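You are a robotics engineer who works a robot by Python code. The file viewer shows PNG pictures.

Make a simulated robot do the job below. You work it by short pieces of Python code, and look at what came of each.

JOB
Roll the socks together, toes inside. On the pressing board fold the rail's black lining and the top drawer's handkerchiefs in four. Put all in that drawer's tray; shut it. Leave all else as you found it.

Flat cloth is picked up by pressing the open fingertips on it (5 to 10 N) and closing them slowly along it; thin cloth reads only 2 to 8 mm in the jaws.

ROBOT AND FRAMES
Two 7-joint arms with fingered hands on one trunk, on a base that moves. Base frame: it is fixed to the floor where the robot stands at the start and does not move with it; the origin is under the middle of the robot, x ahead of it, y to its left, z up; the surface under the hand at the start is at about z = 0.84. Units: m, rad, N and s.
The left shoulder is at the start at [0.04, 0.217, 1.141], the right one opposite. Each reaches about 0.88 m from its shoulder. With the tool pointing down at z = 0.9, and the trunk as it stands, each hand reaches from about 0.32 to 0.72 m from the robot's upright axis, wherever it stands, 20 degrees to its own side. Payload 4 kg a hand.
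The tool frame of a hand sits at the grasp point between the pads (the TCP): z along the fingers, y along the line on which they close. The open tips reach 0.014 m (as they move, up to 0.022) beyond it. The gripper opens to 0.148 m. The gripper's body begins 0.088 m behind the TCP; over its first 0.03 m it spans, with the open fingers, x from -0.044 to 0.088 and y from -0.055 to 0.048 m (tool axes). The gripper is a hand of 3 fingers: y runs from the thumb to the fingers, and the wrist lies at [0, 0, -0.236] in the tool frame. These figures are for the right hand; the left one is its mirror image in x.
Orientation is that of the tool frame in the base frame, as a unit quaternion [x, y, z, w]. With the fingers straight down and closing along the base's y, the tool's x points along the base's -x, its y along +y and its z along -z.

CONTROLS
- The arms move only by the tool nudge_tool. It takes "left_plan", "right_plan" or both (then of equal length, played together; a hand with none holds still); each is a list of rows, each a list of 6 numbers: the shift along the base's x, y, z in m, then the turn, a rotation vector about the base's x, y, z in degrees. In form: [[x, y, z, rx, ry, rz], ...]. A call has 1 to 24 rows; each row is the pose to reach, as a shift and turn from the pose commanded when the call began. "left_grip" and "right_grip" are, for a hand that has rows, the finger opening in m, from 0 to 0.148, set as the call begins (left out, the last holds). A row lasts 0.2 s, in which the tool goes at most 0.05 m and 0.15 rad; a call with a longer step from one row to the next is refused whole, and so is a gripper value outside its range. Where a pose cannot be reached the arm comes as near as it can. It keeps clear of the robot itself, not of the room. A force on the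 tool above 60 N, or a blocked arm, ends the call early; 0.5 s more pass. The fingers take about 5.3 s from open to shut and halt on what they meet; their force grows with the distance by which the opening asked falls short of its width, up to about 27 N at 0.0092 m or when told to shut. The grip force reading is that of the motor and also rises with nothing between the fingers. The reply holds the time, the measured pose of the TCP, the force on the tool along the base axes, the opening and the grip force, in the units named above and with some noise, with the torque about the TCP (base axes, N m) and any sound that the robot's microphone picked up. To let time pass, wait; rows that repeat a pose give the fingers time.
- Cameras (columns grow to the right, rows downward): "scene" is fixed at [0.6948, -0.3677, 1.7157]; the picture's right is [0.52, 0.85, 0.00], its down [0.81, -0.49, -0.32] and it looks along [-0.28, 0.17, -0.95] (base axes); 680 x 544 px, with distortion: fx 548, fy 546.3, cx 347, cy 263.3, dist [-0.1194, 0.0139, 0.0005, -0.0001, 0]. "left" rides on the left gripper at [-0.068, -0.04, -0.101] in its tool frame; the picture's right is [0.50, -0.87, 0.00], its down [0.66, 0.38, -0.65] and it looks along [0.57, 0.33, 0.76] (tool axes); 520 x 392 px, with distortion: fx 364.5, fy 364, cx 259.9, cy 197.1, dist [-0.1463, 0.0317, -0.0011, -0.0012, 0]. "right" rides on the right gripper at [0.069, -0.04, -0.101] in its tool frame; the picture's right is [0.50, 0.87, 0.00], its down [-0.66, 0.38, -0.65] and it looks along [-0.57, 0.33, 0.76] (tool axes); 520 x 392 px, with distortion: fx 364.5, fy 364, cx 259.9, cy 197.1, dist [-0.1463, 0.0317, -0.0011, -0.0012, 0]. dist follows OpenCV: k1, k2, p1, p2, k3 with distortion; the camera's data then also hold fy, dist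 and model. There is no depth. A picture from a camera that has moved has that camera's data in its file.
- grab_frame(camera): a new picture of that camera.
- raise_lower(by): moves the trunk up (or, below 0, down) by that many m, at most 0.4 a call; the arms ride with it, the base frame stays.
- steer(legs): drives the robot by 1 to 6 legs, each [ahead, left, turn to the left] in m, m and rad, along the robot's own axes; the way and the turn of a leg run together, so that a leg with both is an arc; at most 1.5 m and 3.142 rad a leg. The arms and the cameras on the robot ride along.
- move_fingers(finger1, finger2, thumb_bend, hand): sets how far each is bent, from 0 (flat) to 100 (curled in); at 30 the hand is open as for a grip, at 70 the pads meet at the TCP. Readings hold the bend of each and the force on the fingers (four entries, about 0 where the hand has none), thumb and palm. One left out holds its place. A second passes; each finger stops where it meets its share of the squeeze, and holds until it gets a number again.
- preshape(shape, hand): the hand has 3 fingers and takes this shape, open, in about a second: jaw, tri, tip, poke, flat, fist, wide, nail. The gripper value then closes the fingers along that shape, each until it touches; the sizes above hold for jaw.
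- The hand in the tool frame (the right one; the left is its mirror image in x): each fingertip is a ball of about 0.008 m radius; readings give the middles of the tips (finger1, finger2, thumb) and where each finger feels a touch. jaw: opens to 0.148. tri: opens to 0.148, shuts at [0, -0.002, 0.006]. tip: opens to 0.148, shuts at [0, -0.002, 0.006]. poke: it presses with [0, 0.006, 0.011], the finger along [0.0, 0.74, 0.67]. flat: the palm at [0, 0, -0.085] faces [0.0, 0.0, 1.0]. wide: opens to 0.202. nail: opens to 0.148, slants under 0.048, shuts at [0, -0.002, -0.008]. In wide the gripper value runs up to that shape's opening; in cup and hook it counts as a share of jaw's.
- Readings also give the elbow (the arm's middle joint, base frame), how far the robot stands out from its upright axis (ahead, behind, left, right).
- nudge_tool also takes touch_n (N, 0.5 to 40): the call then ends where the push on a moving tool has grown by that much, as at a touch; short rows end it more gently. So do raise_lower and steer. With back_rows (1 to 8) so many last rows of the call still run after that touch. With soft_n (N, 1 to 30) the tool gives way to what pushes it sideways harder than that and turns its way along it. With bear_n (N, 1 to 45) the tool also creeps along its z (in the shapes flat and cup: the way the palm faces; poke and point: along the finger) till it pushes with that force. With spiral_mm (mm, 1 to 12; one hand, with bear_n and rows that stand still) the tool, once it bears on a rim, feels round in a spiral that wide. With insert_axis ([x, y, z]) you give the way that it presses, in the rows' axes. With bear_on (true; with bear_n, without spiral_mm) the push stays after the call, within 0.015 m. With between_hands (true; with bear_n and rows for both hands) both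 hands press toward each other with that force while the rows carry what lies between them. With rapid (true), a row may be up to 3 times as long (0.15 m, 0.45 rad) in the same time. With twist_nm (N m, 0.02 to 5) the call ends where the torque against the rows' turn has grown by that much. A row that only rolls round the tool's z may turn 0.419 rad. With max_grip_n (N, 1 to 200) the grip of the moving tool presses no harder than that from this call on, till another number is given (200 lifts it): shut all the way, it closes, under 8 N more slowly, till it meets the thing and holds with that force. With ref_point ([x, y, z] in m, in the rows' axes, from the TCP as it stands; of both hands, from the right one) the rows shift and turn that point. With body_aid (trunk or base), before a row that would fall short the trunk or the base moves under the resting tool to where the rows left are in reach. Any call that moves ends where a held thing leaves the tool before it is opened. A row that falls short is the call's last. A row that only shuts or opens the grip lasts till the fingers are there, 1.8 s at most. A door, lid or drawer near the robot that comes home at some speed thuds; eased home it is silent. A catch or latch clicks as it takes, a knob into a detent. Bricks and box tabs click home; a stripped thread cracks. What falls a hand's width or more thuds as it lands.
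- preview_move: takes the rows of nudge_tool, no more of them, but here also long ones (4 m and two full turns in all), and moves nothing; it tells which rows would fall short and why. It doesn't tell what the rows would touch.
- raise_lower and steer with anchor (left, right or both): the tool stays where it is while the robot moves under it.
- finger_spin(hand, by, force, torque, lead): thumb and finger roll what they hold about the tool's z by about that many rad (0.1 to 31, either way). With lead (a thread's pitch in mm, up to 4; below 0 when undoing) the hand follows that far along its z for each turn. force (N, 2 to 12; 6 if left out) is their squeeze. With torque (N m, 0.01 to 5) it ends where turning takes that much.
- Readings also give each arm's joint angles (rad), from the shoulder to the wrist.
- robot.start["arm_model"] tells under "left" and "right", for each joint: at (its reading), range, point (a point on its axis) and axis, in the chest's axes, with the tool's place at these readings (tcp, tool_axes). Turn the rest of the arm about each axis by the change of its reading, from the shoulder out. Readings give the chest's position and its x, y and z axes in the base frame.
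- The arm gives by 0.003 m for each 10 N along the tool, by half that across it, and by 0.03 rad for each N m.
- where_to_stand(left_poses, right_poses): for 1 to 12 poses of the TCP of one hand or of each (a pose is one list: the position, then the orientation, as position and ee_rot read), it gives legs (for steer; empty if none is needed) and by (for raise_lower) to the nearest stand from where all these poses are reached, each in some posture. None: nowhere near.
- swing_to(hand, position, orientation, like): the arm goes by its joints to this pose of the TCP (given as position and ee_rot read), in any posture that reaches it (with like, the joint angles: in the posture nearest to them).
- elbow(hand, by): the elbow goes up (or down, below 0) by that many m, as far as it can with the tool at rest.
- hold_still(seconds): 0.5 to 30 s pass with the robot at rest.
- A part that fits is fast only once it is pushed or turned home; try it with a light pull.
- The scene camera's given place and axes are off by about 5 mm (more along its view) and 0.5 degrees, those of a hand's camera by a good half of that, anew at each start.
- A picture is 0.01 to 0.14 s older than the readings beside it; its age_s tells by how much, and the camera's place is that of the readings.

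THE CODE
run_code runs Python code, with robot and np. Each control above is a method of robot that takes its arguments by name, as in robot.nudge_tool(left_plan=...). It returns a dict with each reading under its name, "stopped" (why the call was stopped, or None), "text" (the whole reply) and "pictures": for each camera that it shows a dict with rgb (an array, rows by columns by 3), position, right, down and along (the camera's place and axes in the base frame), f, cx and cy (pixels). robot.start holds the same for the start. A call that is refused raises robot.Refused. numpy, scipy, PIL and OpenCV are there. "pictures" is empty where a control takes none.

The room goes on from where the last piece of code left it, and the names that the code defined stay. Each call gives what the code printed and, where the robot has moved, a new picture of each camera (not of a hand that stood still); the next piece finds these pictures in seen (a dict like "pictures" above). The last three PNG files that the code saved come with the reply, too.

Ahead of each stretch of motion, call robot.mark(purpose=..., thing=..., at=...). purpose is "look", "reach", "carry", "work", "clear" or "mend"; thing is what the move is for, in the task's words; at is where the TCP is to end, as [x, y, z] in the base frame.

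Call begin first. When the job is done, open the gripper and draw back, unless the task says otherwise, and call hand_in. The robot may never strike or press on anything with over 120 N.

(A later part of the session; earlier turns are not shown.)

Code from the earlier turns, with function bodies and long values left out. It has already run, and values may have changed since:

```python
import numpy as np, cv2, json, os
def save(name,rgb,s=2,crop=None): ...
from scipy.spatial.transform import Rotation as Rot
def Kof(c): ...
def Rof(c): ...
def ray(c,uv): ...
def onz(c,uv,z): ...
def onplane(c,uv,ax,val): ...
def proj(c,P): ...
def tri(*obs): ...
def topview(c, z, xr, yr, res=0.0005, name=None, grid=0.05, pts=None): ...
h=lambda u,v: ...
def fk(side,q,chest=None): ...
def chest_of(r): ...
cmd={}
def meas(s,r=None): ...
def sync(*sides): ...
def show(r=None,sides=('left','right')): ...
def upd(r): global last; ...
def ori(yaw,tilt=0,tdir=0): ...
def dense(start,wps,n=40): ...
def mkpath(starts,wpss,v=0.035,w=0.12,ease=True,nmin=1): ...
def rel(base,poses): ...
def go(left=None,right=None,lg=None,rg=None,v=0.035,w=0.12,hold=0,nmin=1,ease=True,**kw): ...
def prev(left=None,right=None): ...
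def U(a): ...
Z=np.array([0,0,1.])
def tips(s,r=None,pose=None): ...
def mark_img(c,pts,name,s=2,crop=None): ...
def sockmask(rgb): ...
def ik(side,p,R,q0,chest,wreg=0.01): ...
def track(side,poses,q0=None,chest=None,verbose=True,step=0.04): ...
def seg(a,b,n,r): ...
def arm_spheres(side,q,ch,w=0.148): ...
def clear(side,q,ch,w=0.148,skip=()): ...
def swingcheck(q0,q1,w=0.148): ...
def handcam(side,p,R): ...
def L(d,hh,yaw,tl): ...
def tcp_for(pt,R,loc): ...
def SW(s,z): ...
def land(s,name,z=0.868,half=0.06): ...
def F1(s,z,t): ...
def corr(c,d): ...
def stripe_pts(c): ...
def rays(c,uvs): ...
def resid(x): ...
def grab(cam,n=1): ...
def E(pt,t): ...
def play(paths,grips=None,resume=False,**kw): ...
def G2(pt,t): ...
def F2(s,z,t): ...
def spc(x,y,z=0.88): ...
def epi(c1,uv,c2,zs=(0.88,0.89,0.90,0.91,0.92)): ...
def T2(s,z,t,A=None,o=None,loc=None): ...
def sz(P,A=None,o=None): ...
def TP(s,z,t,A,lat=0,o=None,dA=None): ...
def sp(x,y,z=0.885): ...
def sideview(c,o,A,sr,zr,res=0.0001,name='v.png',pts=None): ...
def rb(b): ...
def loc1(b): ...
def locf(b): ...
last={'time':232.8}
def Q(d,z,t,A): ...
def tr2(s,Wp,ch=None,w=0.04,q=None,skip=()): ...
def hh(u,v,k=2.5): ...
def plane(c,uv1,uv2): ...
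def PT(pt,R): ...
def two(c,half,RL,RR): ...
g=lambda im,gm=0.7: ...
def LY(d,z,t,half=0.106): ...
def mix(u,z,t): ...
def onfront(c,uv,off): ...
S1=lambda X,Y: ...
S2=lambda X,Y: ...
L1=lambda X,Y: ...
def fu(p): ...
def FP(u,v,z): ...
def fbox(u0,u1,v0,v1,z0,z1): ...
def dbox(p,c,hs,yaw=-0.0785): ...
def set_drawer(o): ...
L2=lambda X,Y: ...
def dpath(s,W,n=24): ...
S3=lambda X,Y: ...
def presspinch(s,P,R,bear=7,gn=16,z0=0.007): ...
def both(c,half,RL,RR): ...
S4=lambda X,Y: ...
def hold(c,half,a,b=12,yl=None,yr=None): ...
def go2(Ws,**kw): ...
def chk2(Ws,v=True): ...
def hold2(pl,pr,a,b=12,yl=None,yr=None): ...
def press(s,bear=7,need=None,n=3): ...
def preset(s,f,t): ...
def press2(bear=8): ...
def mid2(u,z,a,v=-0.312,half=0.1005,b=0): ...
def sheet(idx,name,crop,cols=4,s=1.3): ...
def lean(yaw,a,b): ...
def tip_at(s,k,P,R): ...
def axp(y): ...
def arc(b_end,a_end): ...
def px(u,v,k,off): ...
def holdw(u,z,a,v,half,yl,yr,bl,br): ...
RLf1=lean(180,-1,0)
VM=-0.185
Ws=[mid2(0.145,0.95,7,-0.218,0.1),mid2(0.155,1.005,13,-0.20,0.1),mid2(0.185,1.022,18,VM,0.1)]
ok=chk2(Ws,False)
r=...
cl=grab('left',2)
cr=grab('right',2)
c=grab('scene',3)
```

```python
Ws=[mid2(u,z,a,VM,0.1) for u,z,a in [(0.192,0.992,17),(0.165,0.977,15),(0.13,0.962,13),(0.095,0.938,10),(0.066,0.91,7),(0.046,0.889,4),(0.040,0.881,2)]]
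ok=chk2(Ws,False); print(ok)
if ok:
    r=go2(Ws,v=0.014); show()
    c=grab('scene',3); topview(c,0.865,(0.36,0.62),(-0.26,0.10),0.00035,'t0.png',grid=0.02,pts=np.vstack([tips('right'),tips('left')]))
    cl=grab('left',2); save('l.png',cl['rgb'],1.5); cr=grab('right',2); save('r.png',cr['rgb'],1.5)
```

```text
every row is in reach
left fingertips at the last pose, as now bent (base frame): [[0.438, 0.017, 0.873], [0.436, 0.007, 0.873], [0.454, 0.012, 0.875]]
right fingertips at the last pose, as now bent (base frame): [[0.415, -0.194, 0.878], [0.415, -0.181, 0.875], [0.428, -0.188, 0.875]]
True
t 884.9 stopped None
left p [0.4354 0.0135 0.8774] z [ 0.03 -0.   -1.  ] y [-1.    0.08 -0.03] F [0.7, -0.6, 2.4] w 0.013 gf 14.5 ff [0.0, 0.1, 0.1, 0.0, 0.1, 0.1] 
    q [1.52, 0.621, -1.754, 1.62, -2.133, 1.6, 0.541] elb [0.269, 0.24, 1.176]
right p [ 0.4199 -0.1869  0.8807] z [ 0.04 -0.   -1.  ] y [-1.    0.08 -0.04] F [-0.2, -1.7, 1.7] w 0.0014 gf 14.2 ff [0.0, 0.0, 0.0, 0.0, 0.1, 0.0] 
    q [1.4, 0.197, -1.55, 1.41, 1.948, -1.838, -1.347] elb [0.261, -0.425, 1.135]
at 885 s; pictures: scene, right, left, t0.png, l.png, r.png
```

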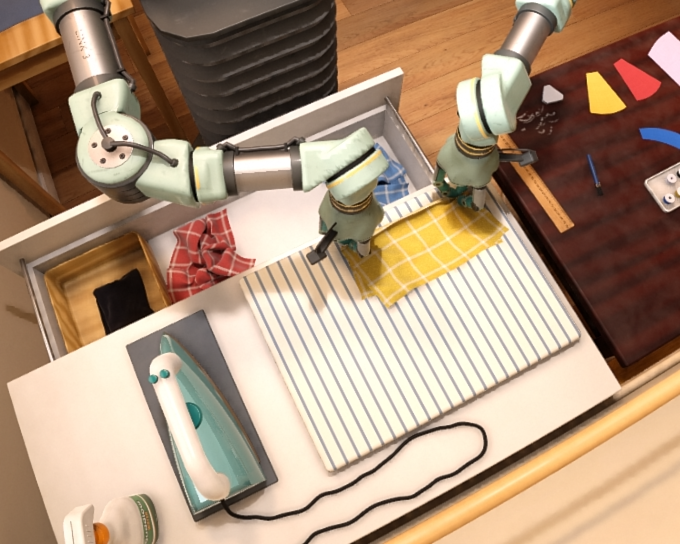

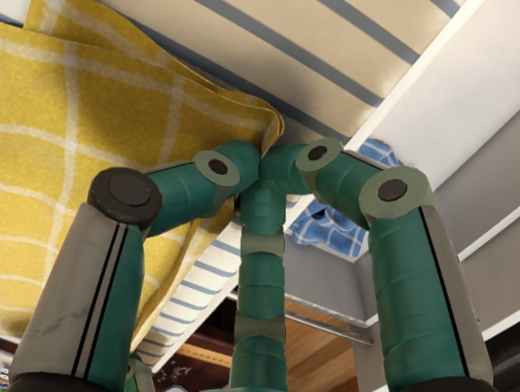

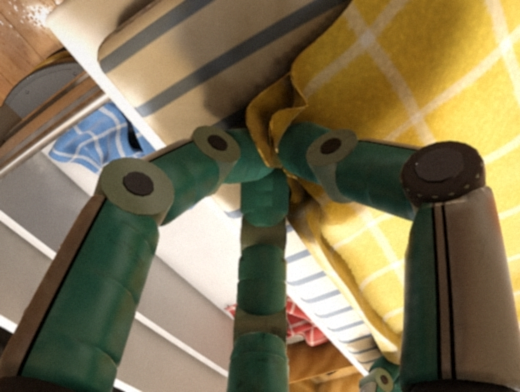

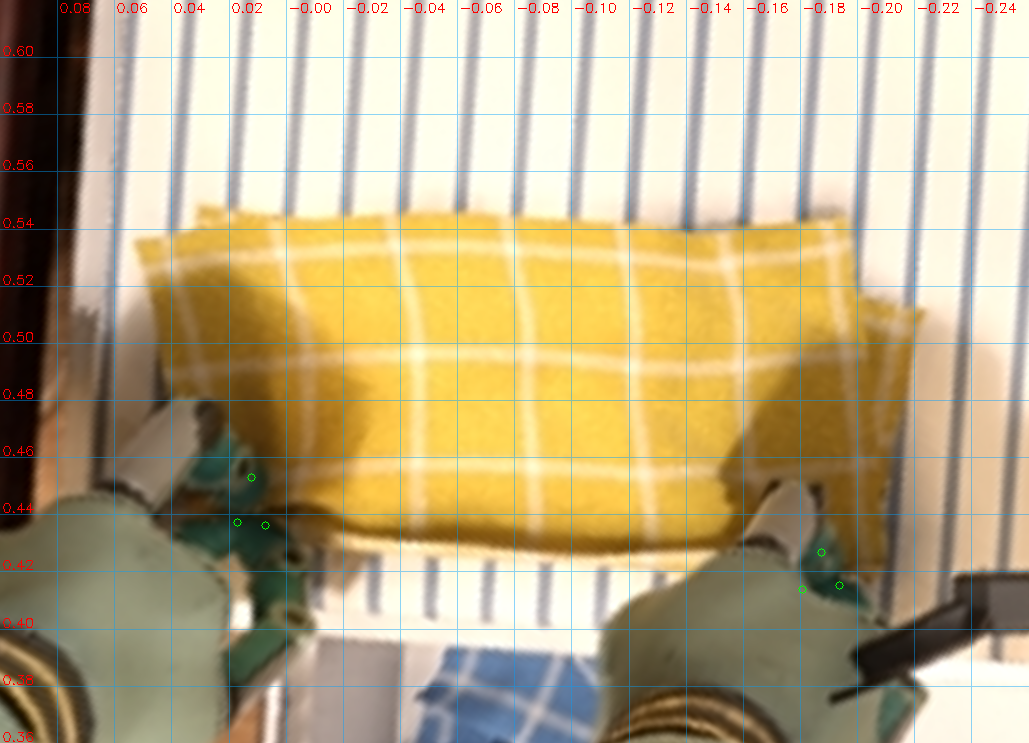

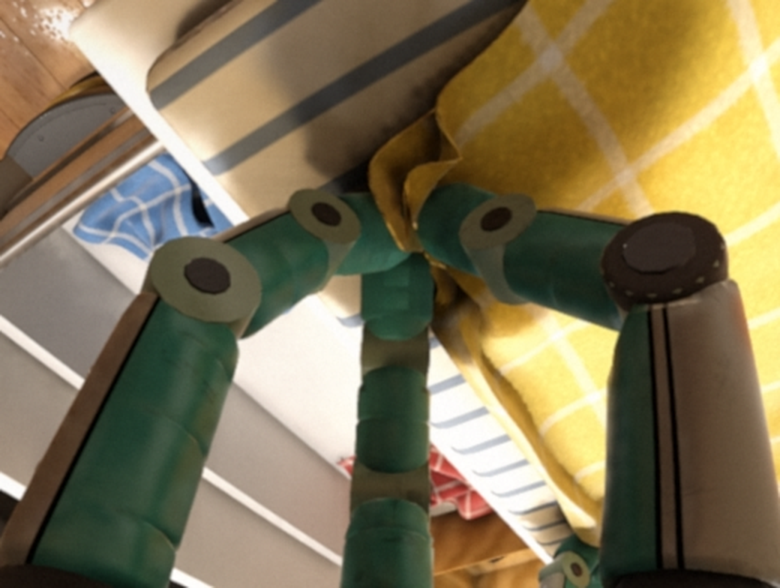

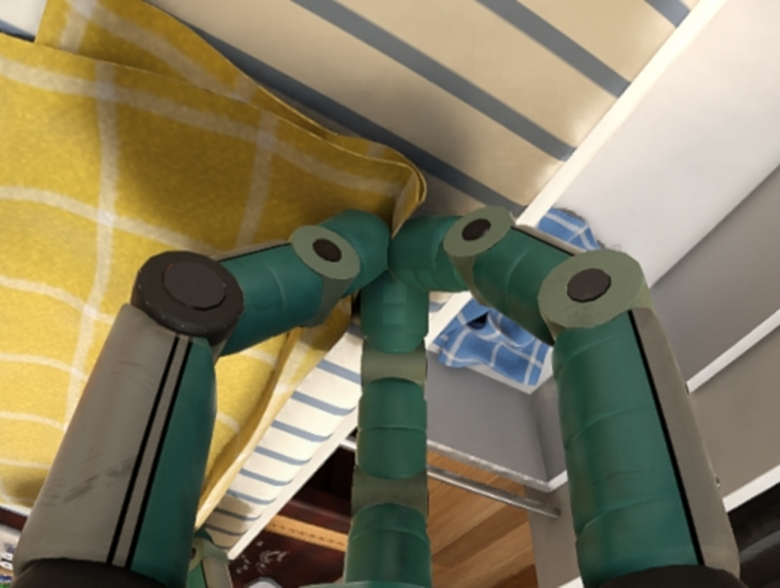

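```python
pl,Rl=cmd['left']; pr,Rr=cmd['right']
robot.mark(purpose='clear',thing='yellow handkerchief',at=[0.51,-0.165,0.90])
r=go(left=[(pl,Rl)],right=[(pr,Rr)],lg=0.032,rg=0.032,hold=1,resume=True)
RLd=lean(181,14,0); RRd=lean(-179,14,0)
def fing_at(s,P,R):
    f=np.array(last[s+'_fingertips']); return (np.array(P,float)-R.apply((f[0]+f[1])/2),R)
WL=[(pl+np.array([-0.004,0,0.03]),lean(176,6,0)),(np.array([0.47,0.012,0.915]),lean(179,11,0)),fing_at('left',(0.508,0.012,0.892),RLd)]
WR=[(pr+np.array([-0.004,0,0.03]),lean(-184,6,0)),(np.array([0.46,-0.175,0.915]),lean(-181,11,0)),fing_at('right',(0.50,-0.165,0.892),RRd)]
robot.mark(purpose='mend',thing='yellow handkerchief',at=[0.485,-0.181,0.88])
r=go(left=WL,right=WR,v=0.022,resume=True); show()
c=grab('scene',3); topview(c,0.865,(0.36,0.62),(-0.26,0.10),0.00035,'t0.png',grid=0.02,pts=np.vstack([tips('right'),tips('left')]))
cl=land('left','l.png',0.865,0.08); cr=land('right','r.png',0.865,0.08)
```

```text
t 888.2 stopped None
left p [0.5187 0.0132 0.8972] z [ 0.24 -0.02 -0.97] y [-0.97 -0.02 -0.24] F [0.4, -0.1, 1.1] w 0.0338 gf 0.1 ff [0.1, 0.0, 0.0, 0.0, 0.0, 0.1] 
    q [1.52, 0.576, -1.703, 1.459, -2.231, 1.492, 0.602] elb [0.276, 0.225, 1.177]
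right p [ 0.5111 -0.1647  0.9004] z [ 0.24 -0.02 -0.97] y [-0.97 -0.01 -0.24] F [0.6, -1.6, 1.8] w 0.0335 gf 0.1 ff [0.0, 0.1, 0.0, 0.1, 0.0, 0.0] 
    q [1.401, 0.058, -1.477, 1.121, 1.705, -1.745, -1.63] elb [0.268, -0.374, 1.138]
at 888 s; pictures: scene, right, left, t0.png, l.png, r.png
```

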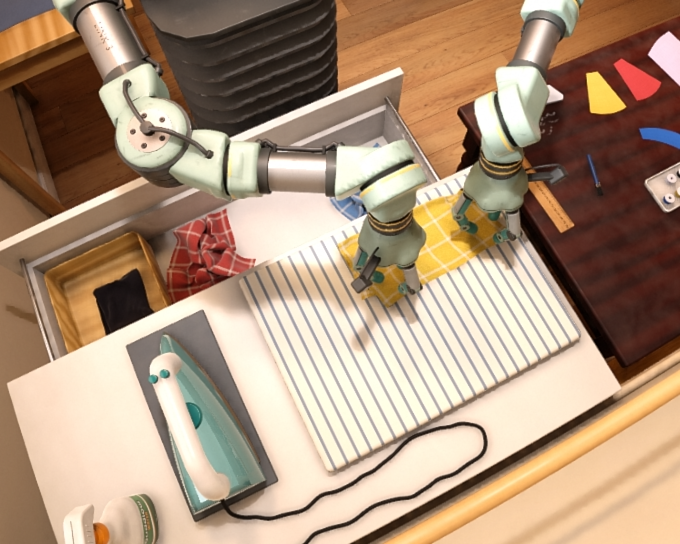

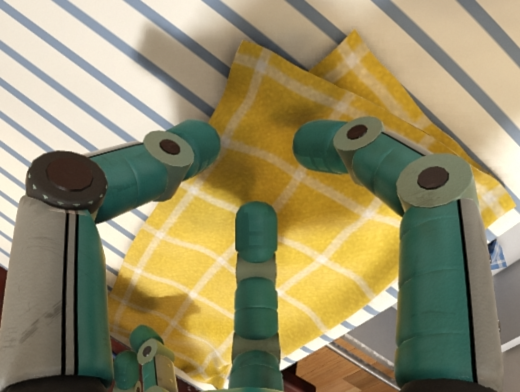

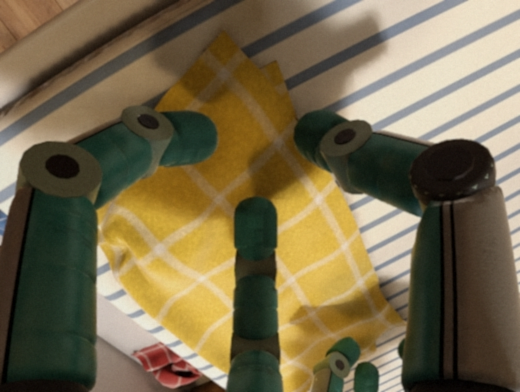

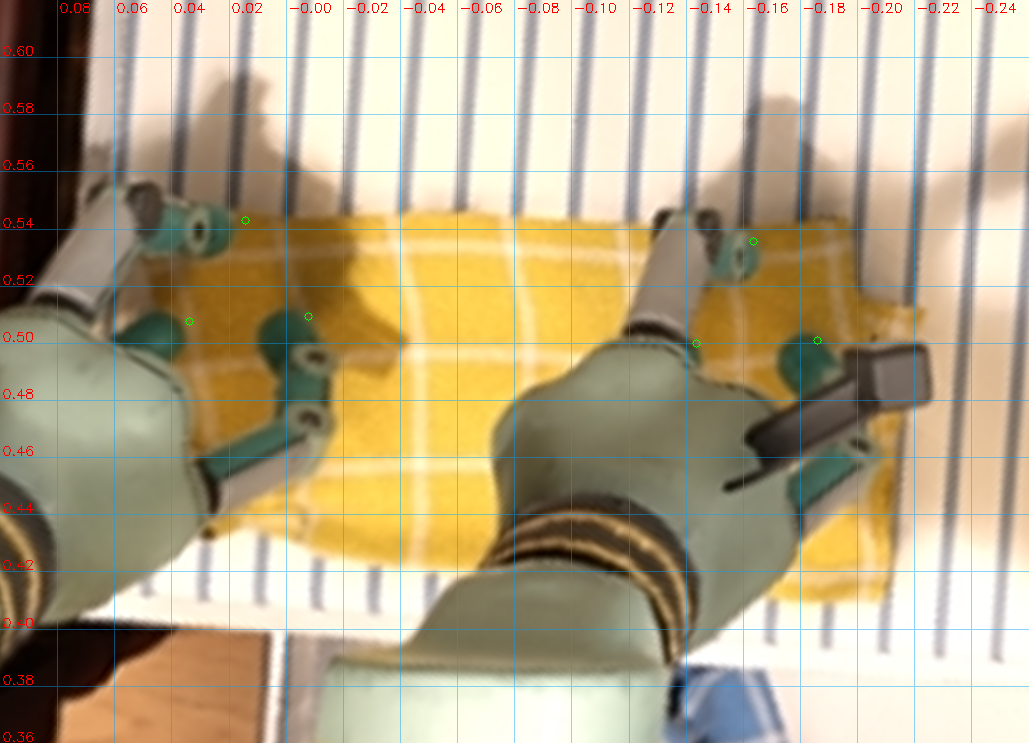

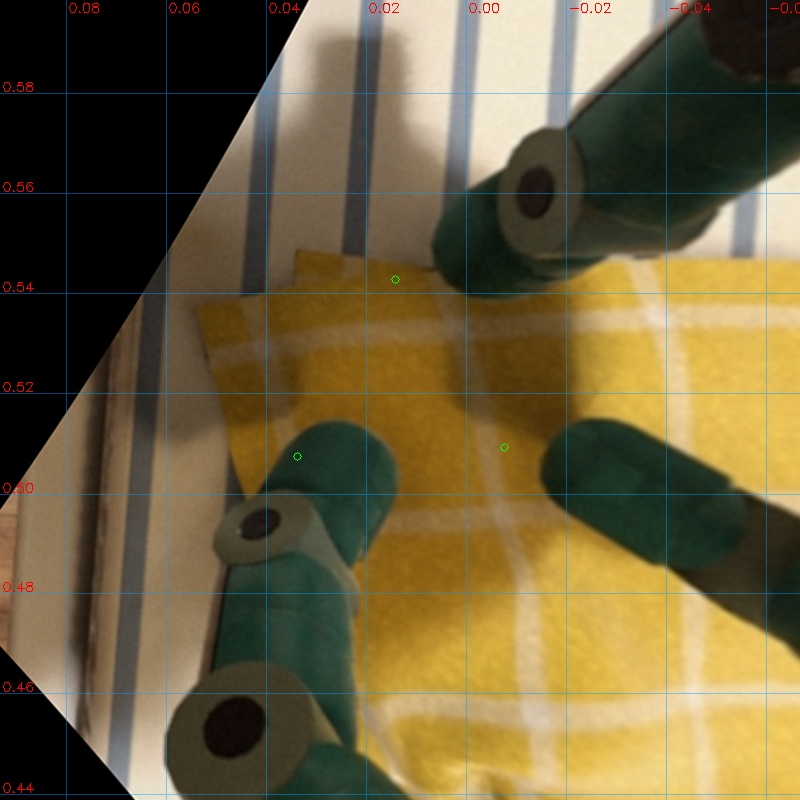

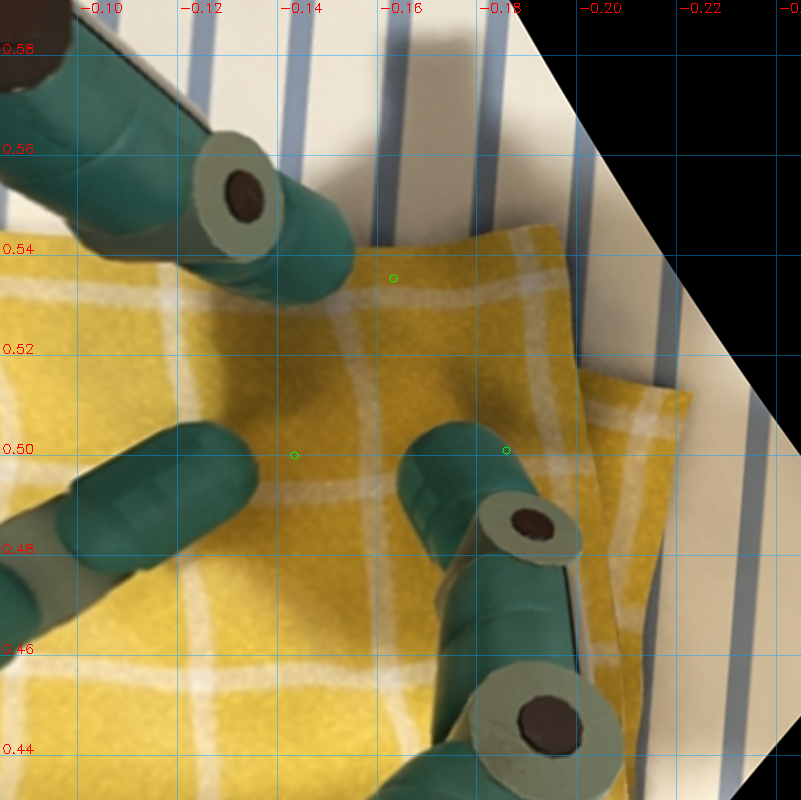

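```python
PLd=fing_at('left',(0.508,0.0,0.875),RLd); PRd=fing_at('right',(0.497,-0.165,0.876),RRd)
r=go(left=[PLd],right=[PRd],v=0.012,touch_n=5,resume=True)
r=press2(7.5)
pl,Rl=cmd['left']; pr,Rr=cmd['right']; rz=Rot.from_euler('z',-10,degrees=True)
def movefing(s,dv,rz):
    p,R=cmd[s]; f=np.array(last[s+'_fingertips']); m=(f[0]+f[1])/2; P=p+R.apply(m)+np.array(dv); R2=rz*R; return (P-R2.apply(m),R2)
r=go(left=[movefing('left',(0.003,-0.024,0),rz)],right=[movefing('right',(-0.029,-0.019,0),rz)],v=0.006,w=0.04,bear_n=7.5,resume=True); show()
c=grab('scene',3); topview(c,0.865,(0.36,0.62),(-0.26,0.10),0.00035,'t0.png',grid=0.02,pts=np.vstack([tips('right'),tips('left')]))
cl=land('left','l.png',0.865,0.08); cr=land('right','r.png',0.865,0.08)
```

```text
pressed [0.5189, 0.0012, 0.8804] [-1.2, 0.6, 7.9] [0.5093, -0.164, 0.8803] [-1.1, -1.7, 6.9]
t 894.3 stopped None
left p [ 0.5222 -0.0236  0.8798] z [ 0.23 -0.05 -0.97] y [-0.96  0.15 -0.24] F [1.3, 1.3, 4.3] w 0.0324 gf 0.1 ff [0.5, 0.0, 0.0, 0.0, 0.0, 0.1] 
    q [1.487, 0.496, -1.709, 1.389, -2.203, 1.435, 0.464] elb [0.286, 0.198, 1.165]
right p [ 0.4835 -0.1837  0.8797] z [ 0.24 -0.06 -0.97] y [-0.96  0.15 -0.25] F [5.2, 1.5, 12.6] w 0.0328 gf 0.0 ff [0.1, 4.1, 0.1, 0.1, 0.0, 0.0] 
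    q [1.375, 0.133, -1.529, 1.29, 1.679, -1.765, -1.342] elb [0.264, -0.402, 1.127]
at 894 s; pictures: scene, right, left, t0.png, l.png, r.png
```

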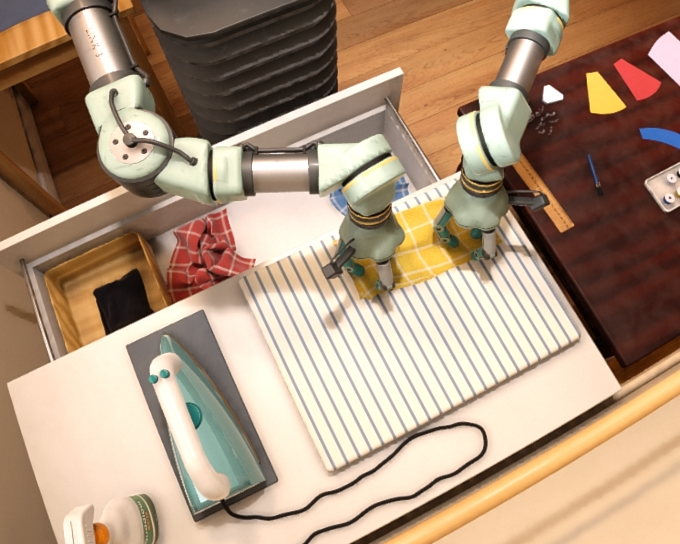

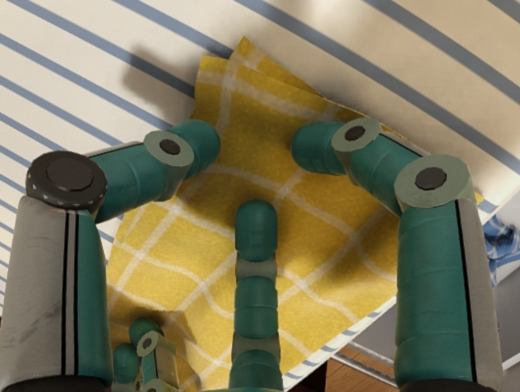

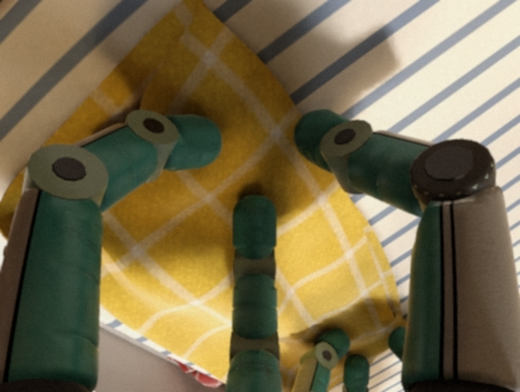

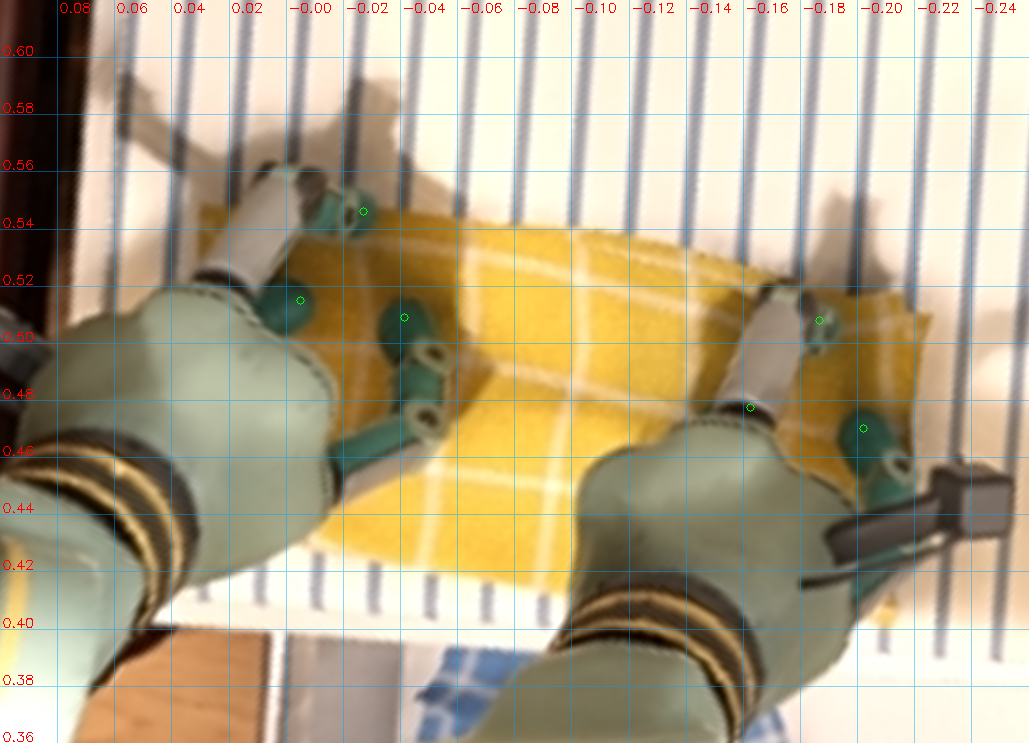

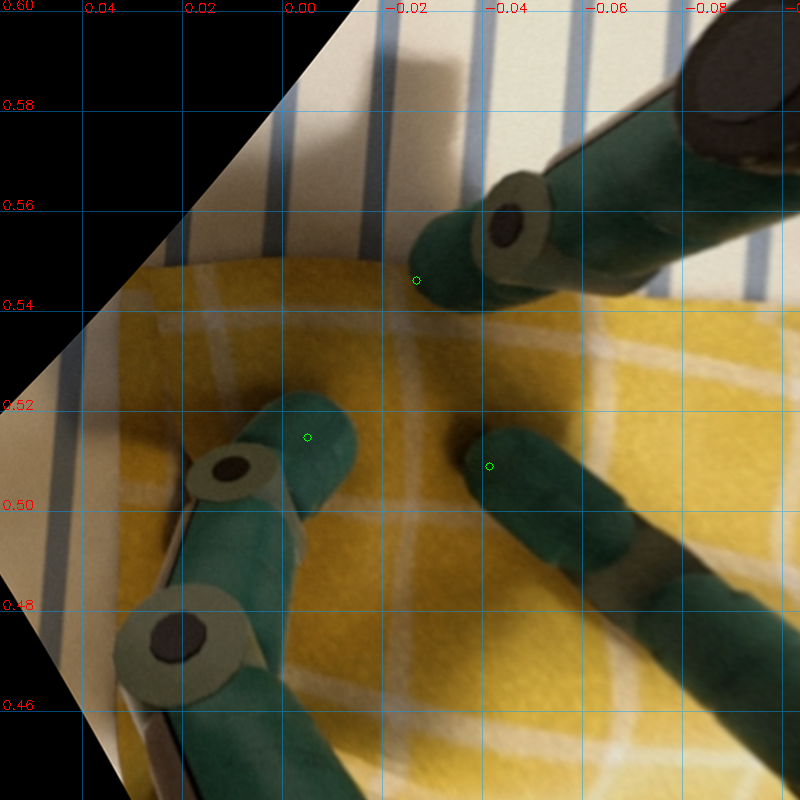

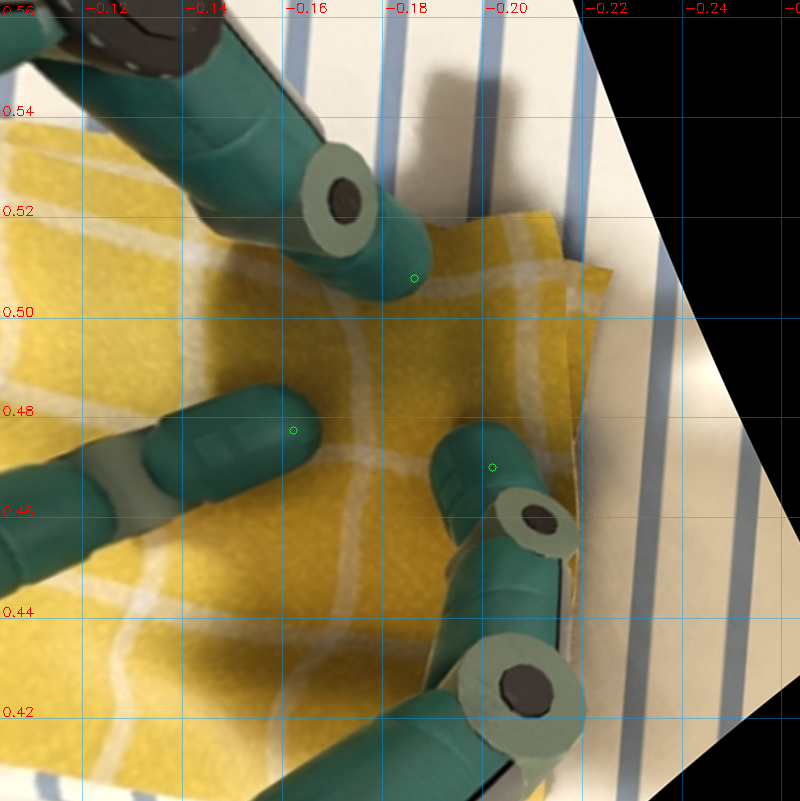

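```python
sync(); pl,Rl=cmd['left']; pr,Rr=cmd['right']
RE=ori(264,1,84); PE=np.array([0.484,-0.003,0.875])
def axp(y): return 0.488+(y-0.033)*0.12
def arcL(b,a,yend=-0.196):
    W=[]
    for y,z,f in [(-0.03,0.935,0.1),(-0.068,0.958,0.35),(-0.113,0.958,0.65),(-0.16,0.94,0.9),(yend+0.008,0.912,1),(yend,0.888,1)]:
        W.append((np.array([axp(y),y,z]),lean(264,a*f,-b*f)))
    return W
WL=[(pl+np.array([0,0,0.022]),Rl),(np.array([0.50,-0.012,0.915]),lean(222,6,0)),(PE+Z*0.028,RE)]
WR=[(pr+np.array([0,0,0.025]),Rr),(np.array([0.43,-0.31,0.95]),lean(-232,6,0)),(np.array([0.35,-0.43,0.965]),lean(-275,0,0))]
for b,a in [(25,4),(25,8),(20,8)]:
    print(b,a,robot.preview_move(left_plan=rel(cmd['left'],WL+arcL(b,a)))['text'][:150].replace('\n',' | '))
tr2('right',WR,w=0.04)
```

```text
25 4 left hand would fall short: row 6, 7, 8, 9 (row 6: the arm would meet the other arm; short by 0.041 m and 0.122 rad; no clear posture reaches the last
25 8 left hand would fall short: row 6, 7, 8, 9 (row 6: the arm would meet the other arm; short by 0.041 m and 0.122 rad; the last pose is in reach with th
20 8 left hand would fall short: row 6, 7, 8, 9 (row 6: the arm would meet the other arm; short by 0.038 m and 0.087 rad; the last pose is in reach with th
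[ 0.48 -0.18  0.9 ] err 0.000 0.0 q [ 1.41  0.14 -1.52  1.29  1.73 -1.8  -1.34] elb [ 0.27 -0.4   1.14] wr [ 0.43 -0.17  1.13]
       [('board', 0.025), ('top', 0.045), ('iron', 0.187)]
[ 0.43 -0.31  0.95] err 0.000 0.0 q [ 1.55  0.5  -1.59  1.58  2.03 -1.81 -0.66] elb [ 0.23 -0.53  1.19] wr [ 0.41 -0.31  1.18]
       [('board', 0.071), ('top', 0.091), ('iron', 0.127)]
[ 0.35 -0.43  0.96] err 0.000 0.0 q [ 1.69  0.84 -1.74  1.81  2.19 -1.78 -0.05] elb [ 0.15 -0.62  1.23] wr [ 0.35 -0.43  1.2 ]
       [('iron', 0.057), ('board', 0.096), ('handle', 0.109)]
at 894 s; pictures: scene
```

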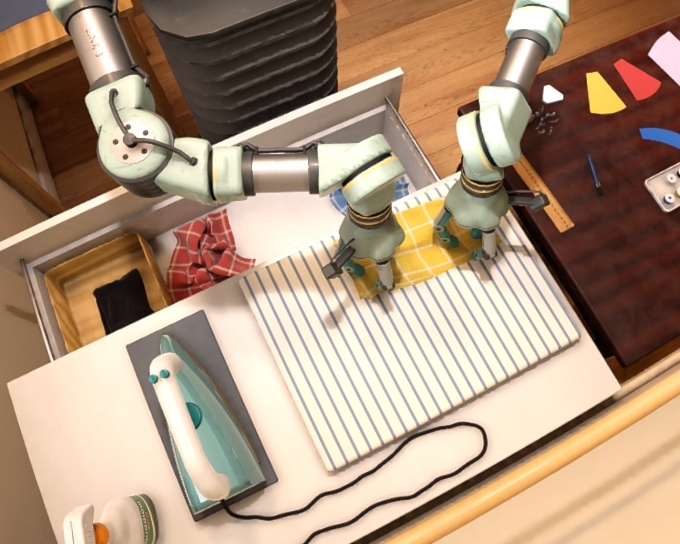

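```python
WR=[(pr+np.array([0,0,0.025]),Rr),(np.array([0.41,-0.32,0.955]),lean(-232,6,0)),(np.array([0.31,-0.46,0.96]),lean(-275,0,-3))]
robot.mark(purpose='reach',thing='yellow handkerchief',at=list(map(float,PE)))
r=go(left=WL,right=WR,v=0.03,w=0.13,resume=True)
preset('left',67,48); show()
for b,a in [(25,4),(25,8),(20,8)]:
    print(b,a,robot.preview_move(left_plan=rel(cmd['left'],arcL(b,a)))['text'][:150].replace('\n',' | '))
c=grab('scene',3); topview(c,0.865,(0.36,0.62),(-0.26,0.10),0.00035,'t0.png',grid=0.02,pts=tips('left'))
cl=land('left','l.png',0.864,0.08); print(tips('left').round(4))
```

```text
left [67.0, 67.0, 48.0] [[-0.0128, 0.0075, 0.0063], [0.0112, 0.0069, 0.0062], [0.0005, -0.049, 0.0064]]
t 899.6 stopped None
left p [ 0.4836 -0.0043  0.9017] z [-0.   -0.01 -1.  ] y [-0.11 -0.99  0.01] F [0.9, -0.4, 2.2] w 0.0421 gf 0.1 ff [0.1, 0.0, 0.0, 0.0, 0.1, 0.0] 
    q [1.443, 0.504, -1.525, 1.333, -2.246, 1.831, 1.794] elb [0.284, 0.201, 1.156]
right p [ 0.308  -0.4623  0.9538] z [-0.01  0.06 -1.  ] y [0.09 0.99 0.06] F [0.7, -1.4, 1.3] w 0.0331 gf 0.1 ff [0.0, 0.0, 0.0, 0.1, 0.0, 0.1] 
    q [1.648, 1.016, -1.691, 1.958, 2.169, -1.761, -0.082] elb [0.1, -0.665, 1.21]
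25 4 every row is in reach | left fingertips at the last pose, as now bent (base frame): [[0.448, -0.2, 0.877], [0.472, -0.202, 0.879], [0.465, -0.151, 0.902
25 8 every row is in reach | left fingertips at the last pose, as now bent (base frame): [[0.449, -0.199, 0.877], [0.472, -0.203, 0.88], [0.464, -0.151, 0.90
20 8 every row is in reach | left fingertips at the last pose, as now bent (base frame): [[0.449, -0.2, 0.877], [0.472, -0.203, 0.88], [0.465, -0.149, 0.898]
[[ 0.4701 -0.0105  0.8955]
 [ 0.494  -0.0125  0.8956]
 [ 0.4894  0.0443  0.8946]]
at 900 s; pictures: scene, right, left, t0.png, l.png
```

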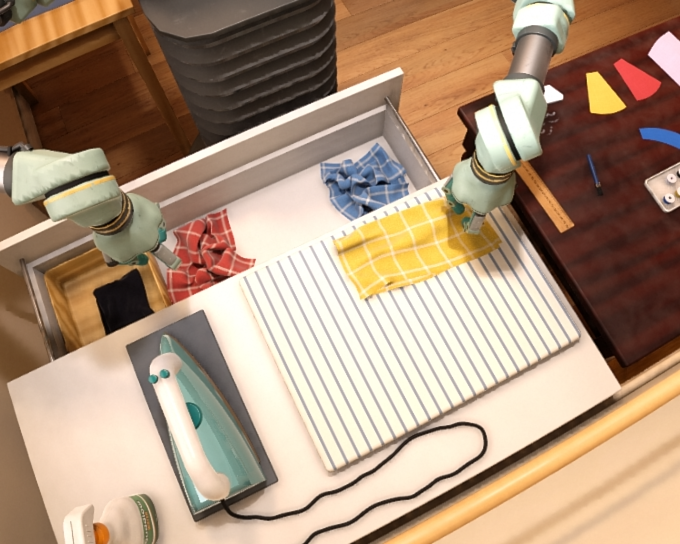

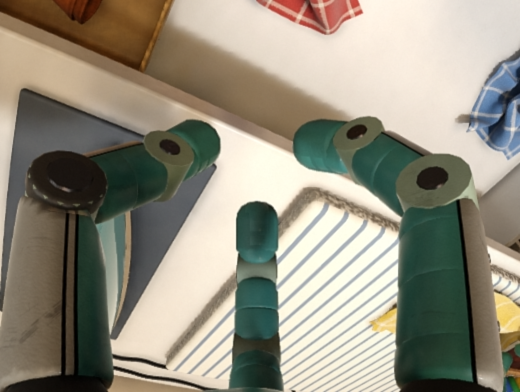

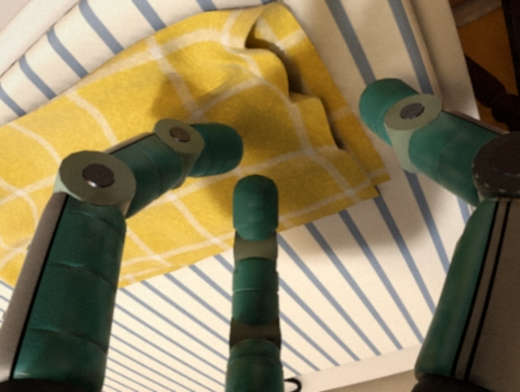

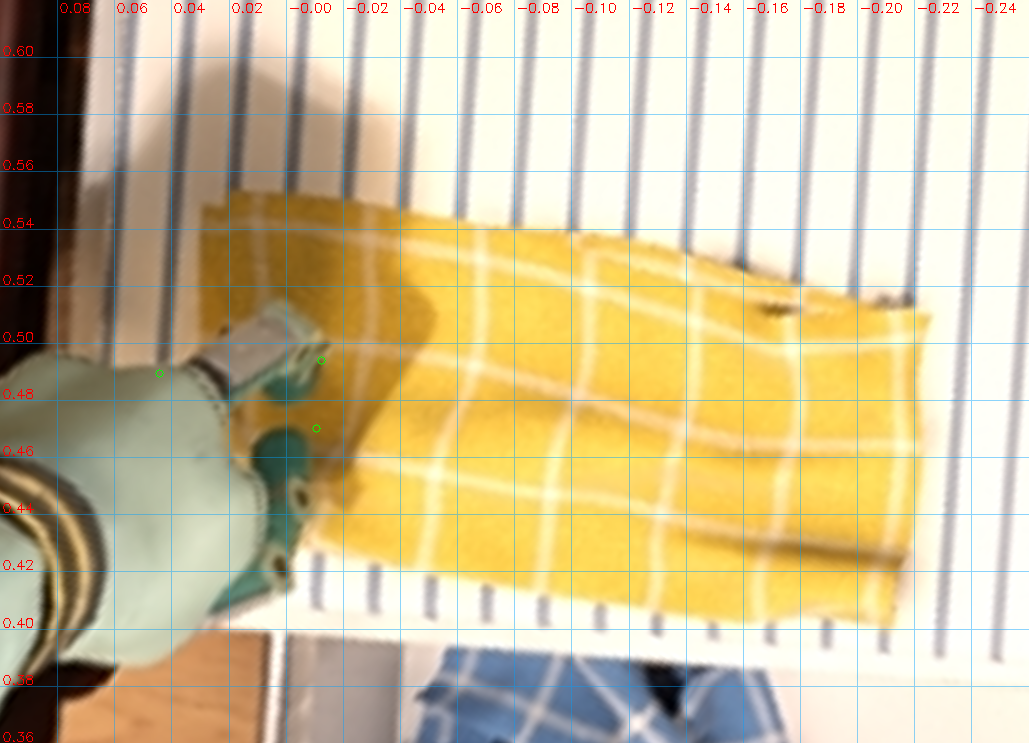

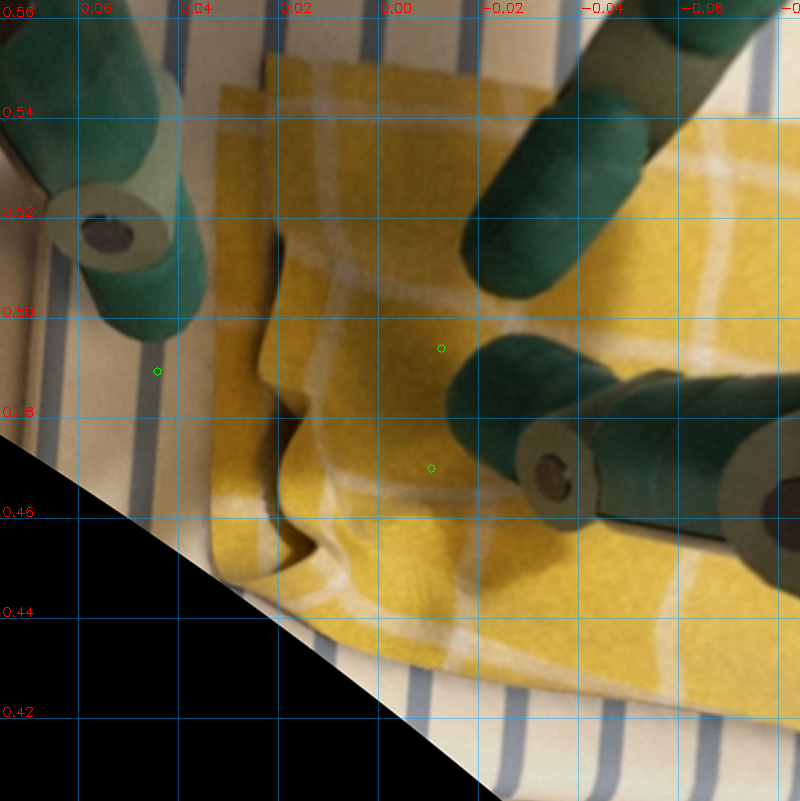

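```python
RE=ori(267,1,87); PE=np.array([0.490,-0.005,0.875])
r=go(left=[(PE+Z*0.006,RE)],v=0.012,touch_n=5,resume=True)
r=press('left',8); print(r['left_position'],r['left_ft_force'],tips('left').round(4).tolist())
r=go(left=[cmd['left']],lg=0,hold=8,bear_n=8,max_grip_n=15)
print('shut',r['left_position'],r['left_ft_force'],r['left_width'],r['left_grasp_force'])
robot.mark(purpose='work',thing='yellow handkerchief',at=[0.459,-0.196,0.888])
r=go(left=[(np.array([0.488,-0.014,0.903]),RE)],v=0.012,resume=True)
show(sides=('left',))
c=grab('scene',3); save('s.png',c['rgb'],4,crop=(310,150,540,320))
cl=grab('left',2); save('l.png',cl['rgb'],2)
```

```text
[0.4897, -0.0068, 0.8773] [-0.4, 0.1, 7.7] [[0.4766, -0.0138, 0.8711], [0.5001, -0.0131, 0.8718], [0.4927, 0.042, 0.87]]
shut [0.4901, -0.0073, 0.8763] [-0.3, -1.1, 8.3] 0.0108 14.5
t 908.0 stopped None
left p [ 0.4872 -0.0127  0.8989] z [ 0.   -0.01 -1.  ] y [-0.05 -1.    0.01] F [0.6, -0.3, 1.0] w 0.0108 gf 14.6 ff [0.0, 0.0, 0.1, 0.0, 0.0, 0.1] 
    q [1.435, 0.48, -1.518, 1.309, -2.257, 1.829, 1.852] elb [0.287, 0.192, 1.153]
at 908 s; pictures: scene, left, s.png, l.png
```

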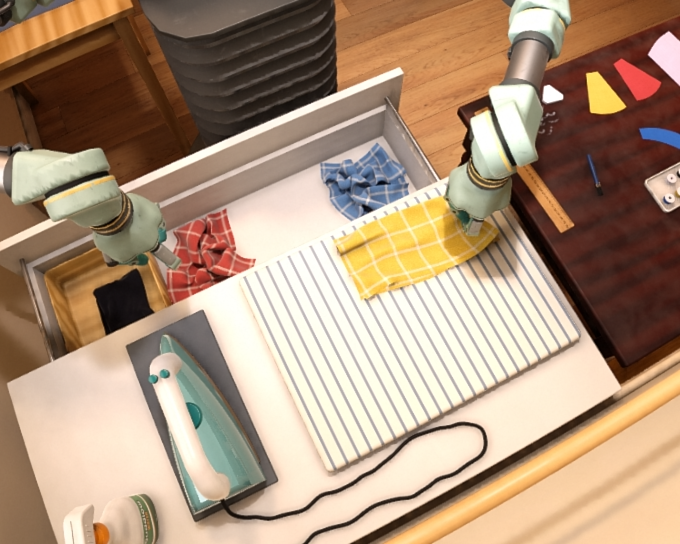

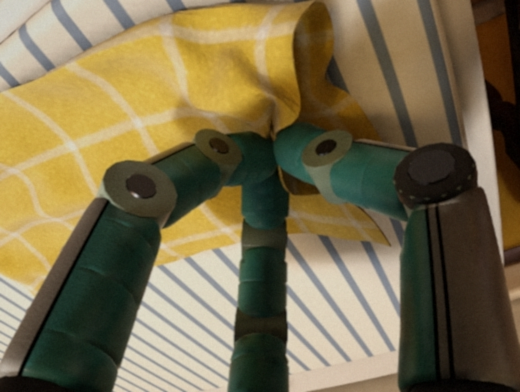

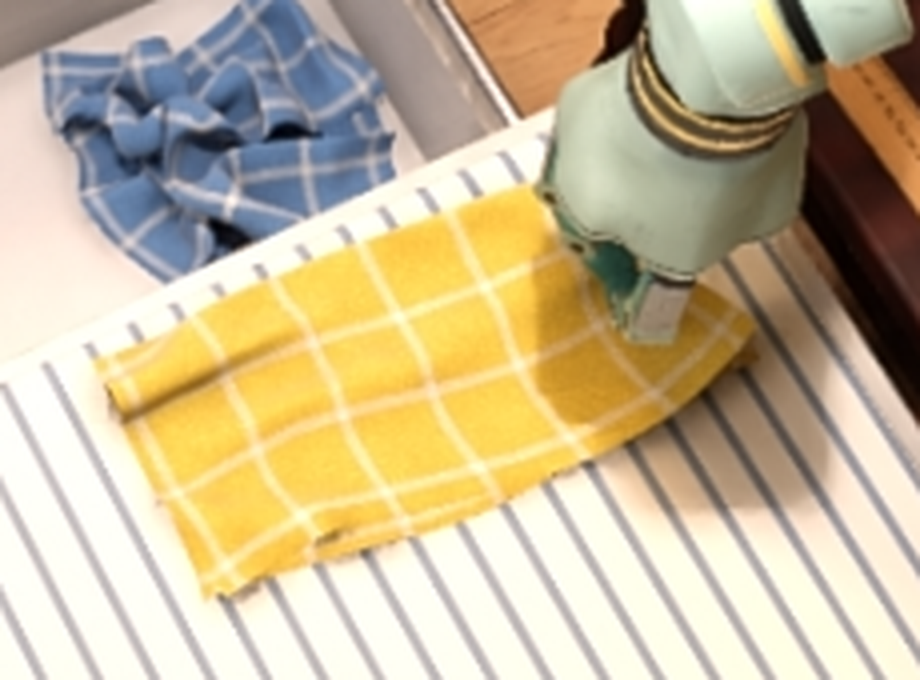

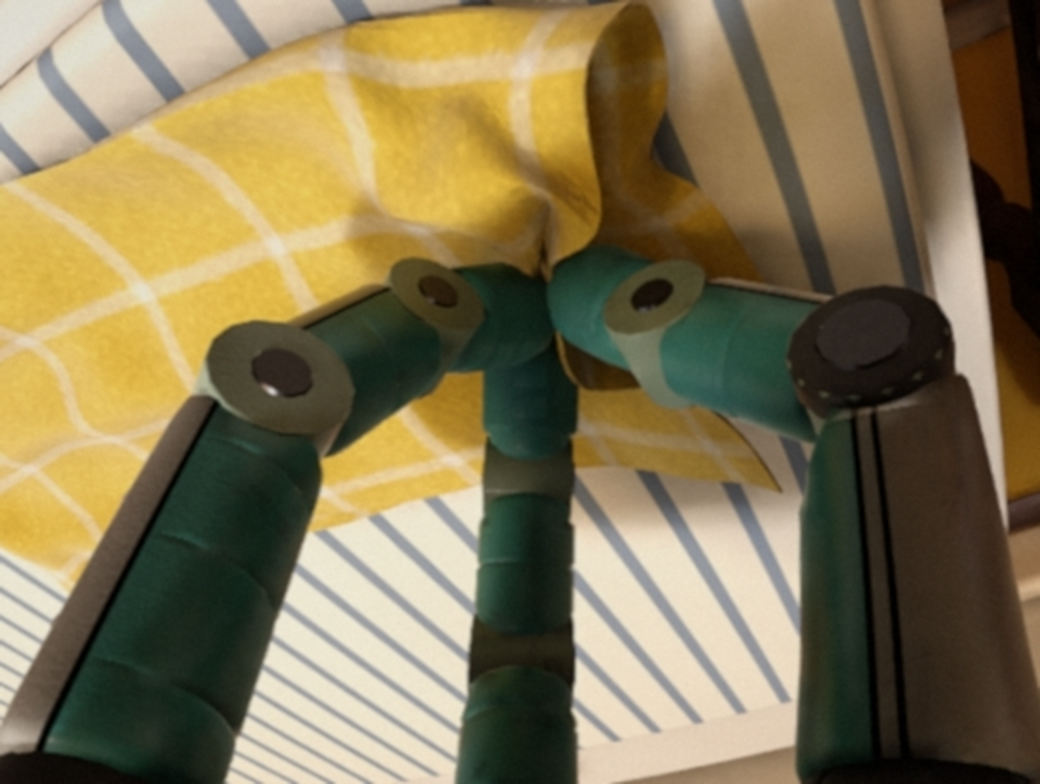

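```python
robot.mark(purpose='mend',thing='yellow handkerchief',at=[0.490,-0.018,0.877])
r=go(left=[(np.array([0.490,-0.006,0.884]),RE)],v=0.012,resume=True)
upd(robot.move_fingers(finger1=67,finger2=67,thumb_bend=47,hand='left')); print(last['left_bend'])
r=go(left=[(np.array([0.490,-0.012,0.897]),RE),(np.array([0.490,-0.021,0.898]),RE)],v=0.012,resume=True)
preset('left',67,47)
cl=land('left','l.png',0.864,0.07); print(tips('left').round(4))
c=grab('scene',3); topview(c,0.865,(0.36,0.62),(-0.26,0.10),0.00035,'t0.png',grid=0.02,pts=tips('left'))
```

```text
[67.0, 67.0, 47.0]
left [67.0, 67.0, 47.0] [[-0.0118, 0.0069, 0.006], [0.0121, 0.0058, 0.0057], [0.0005, -0.0507, 0.0051]]
[[ 0.477  -0.0269  0.8879]
 [ 0.5009 -0.027   0.8883]
 [ 0.4922  0.03    0.8881]]
at 913 s; pictures: scene, left, l.png, t0.png
```

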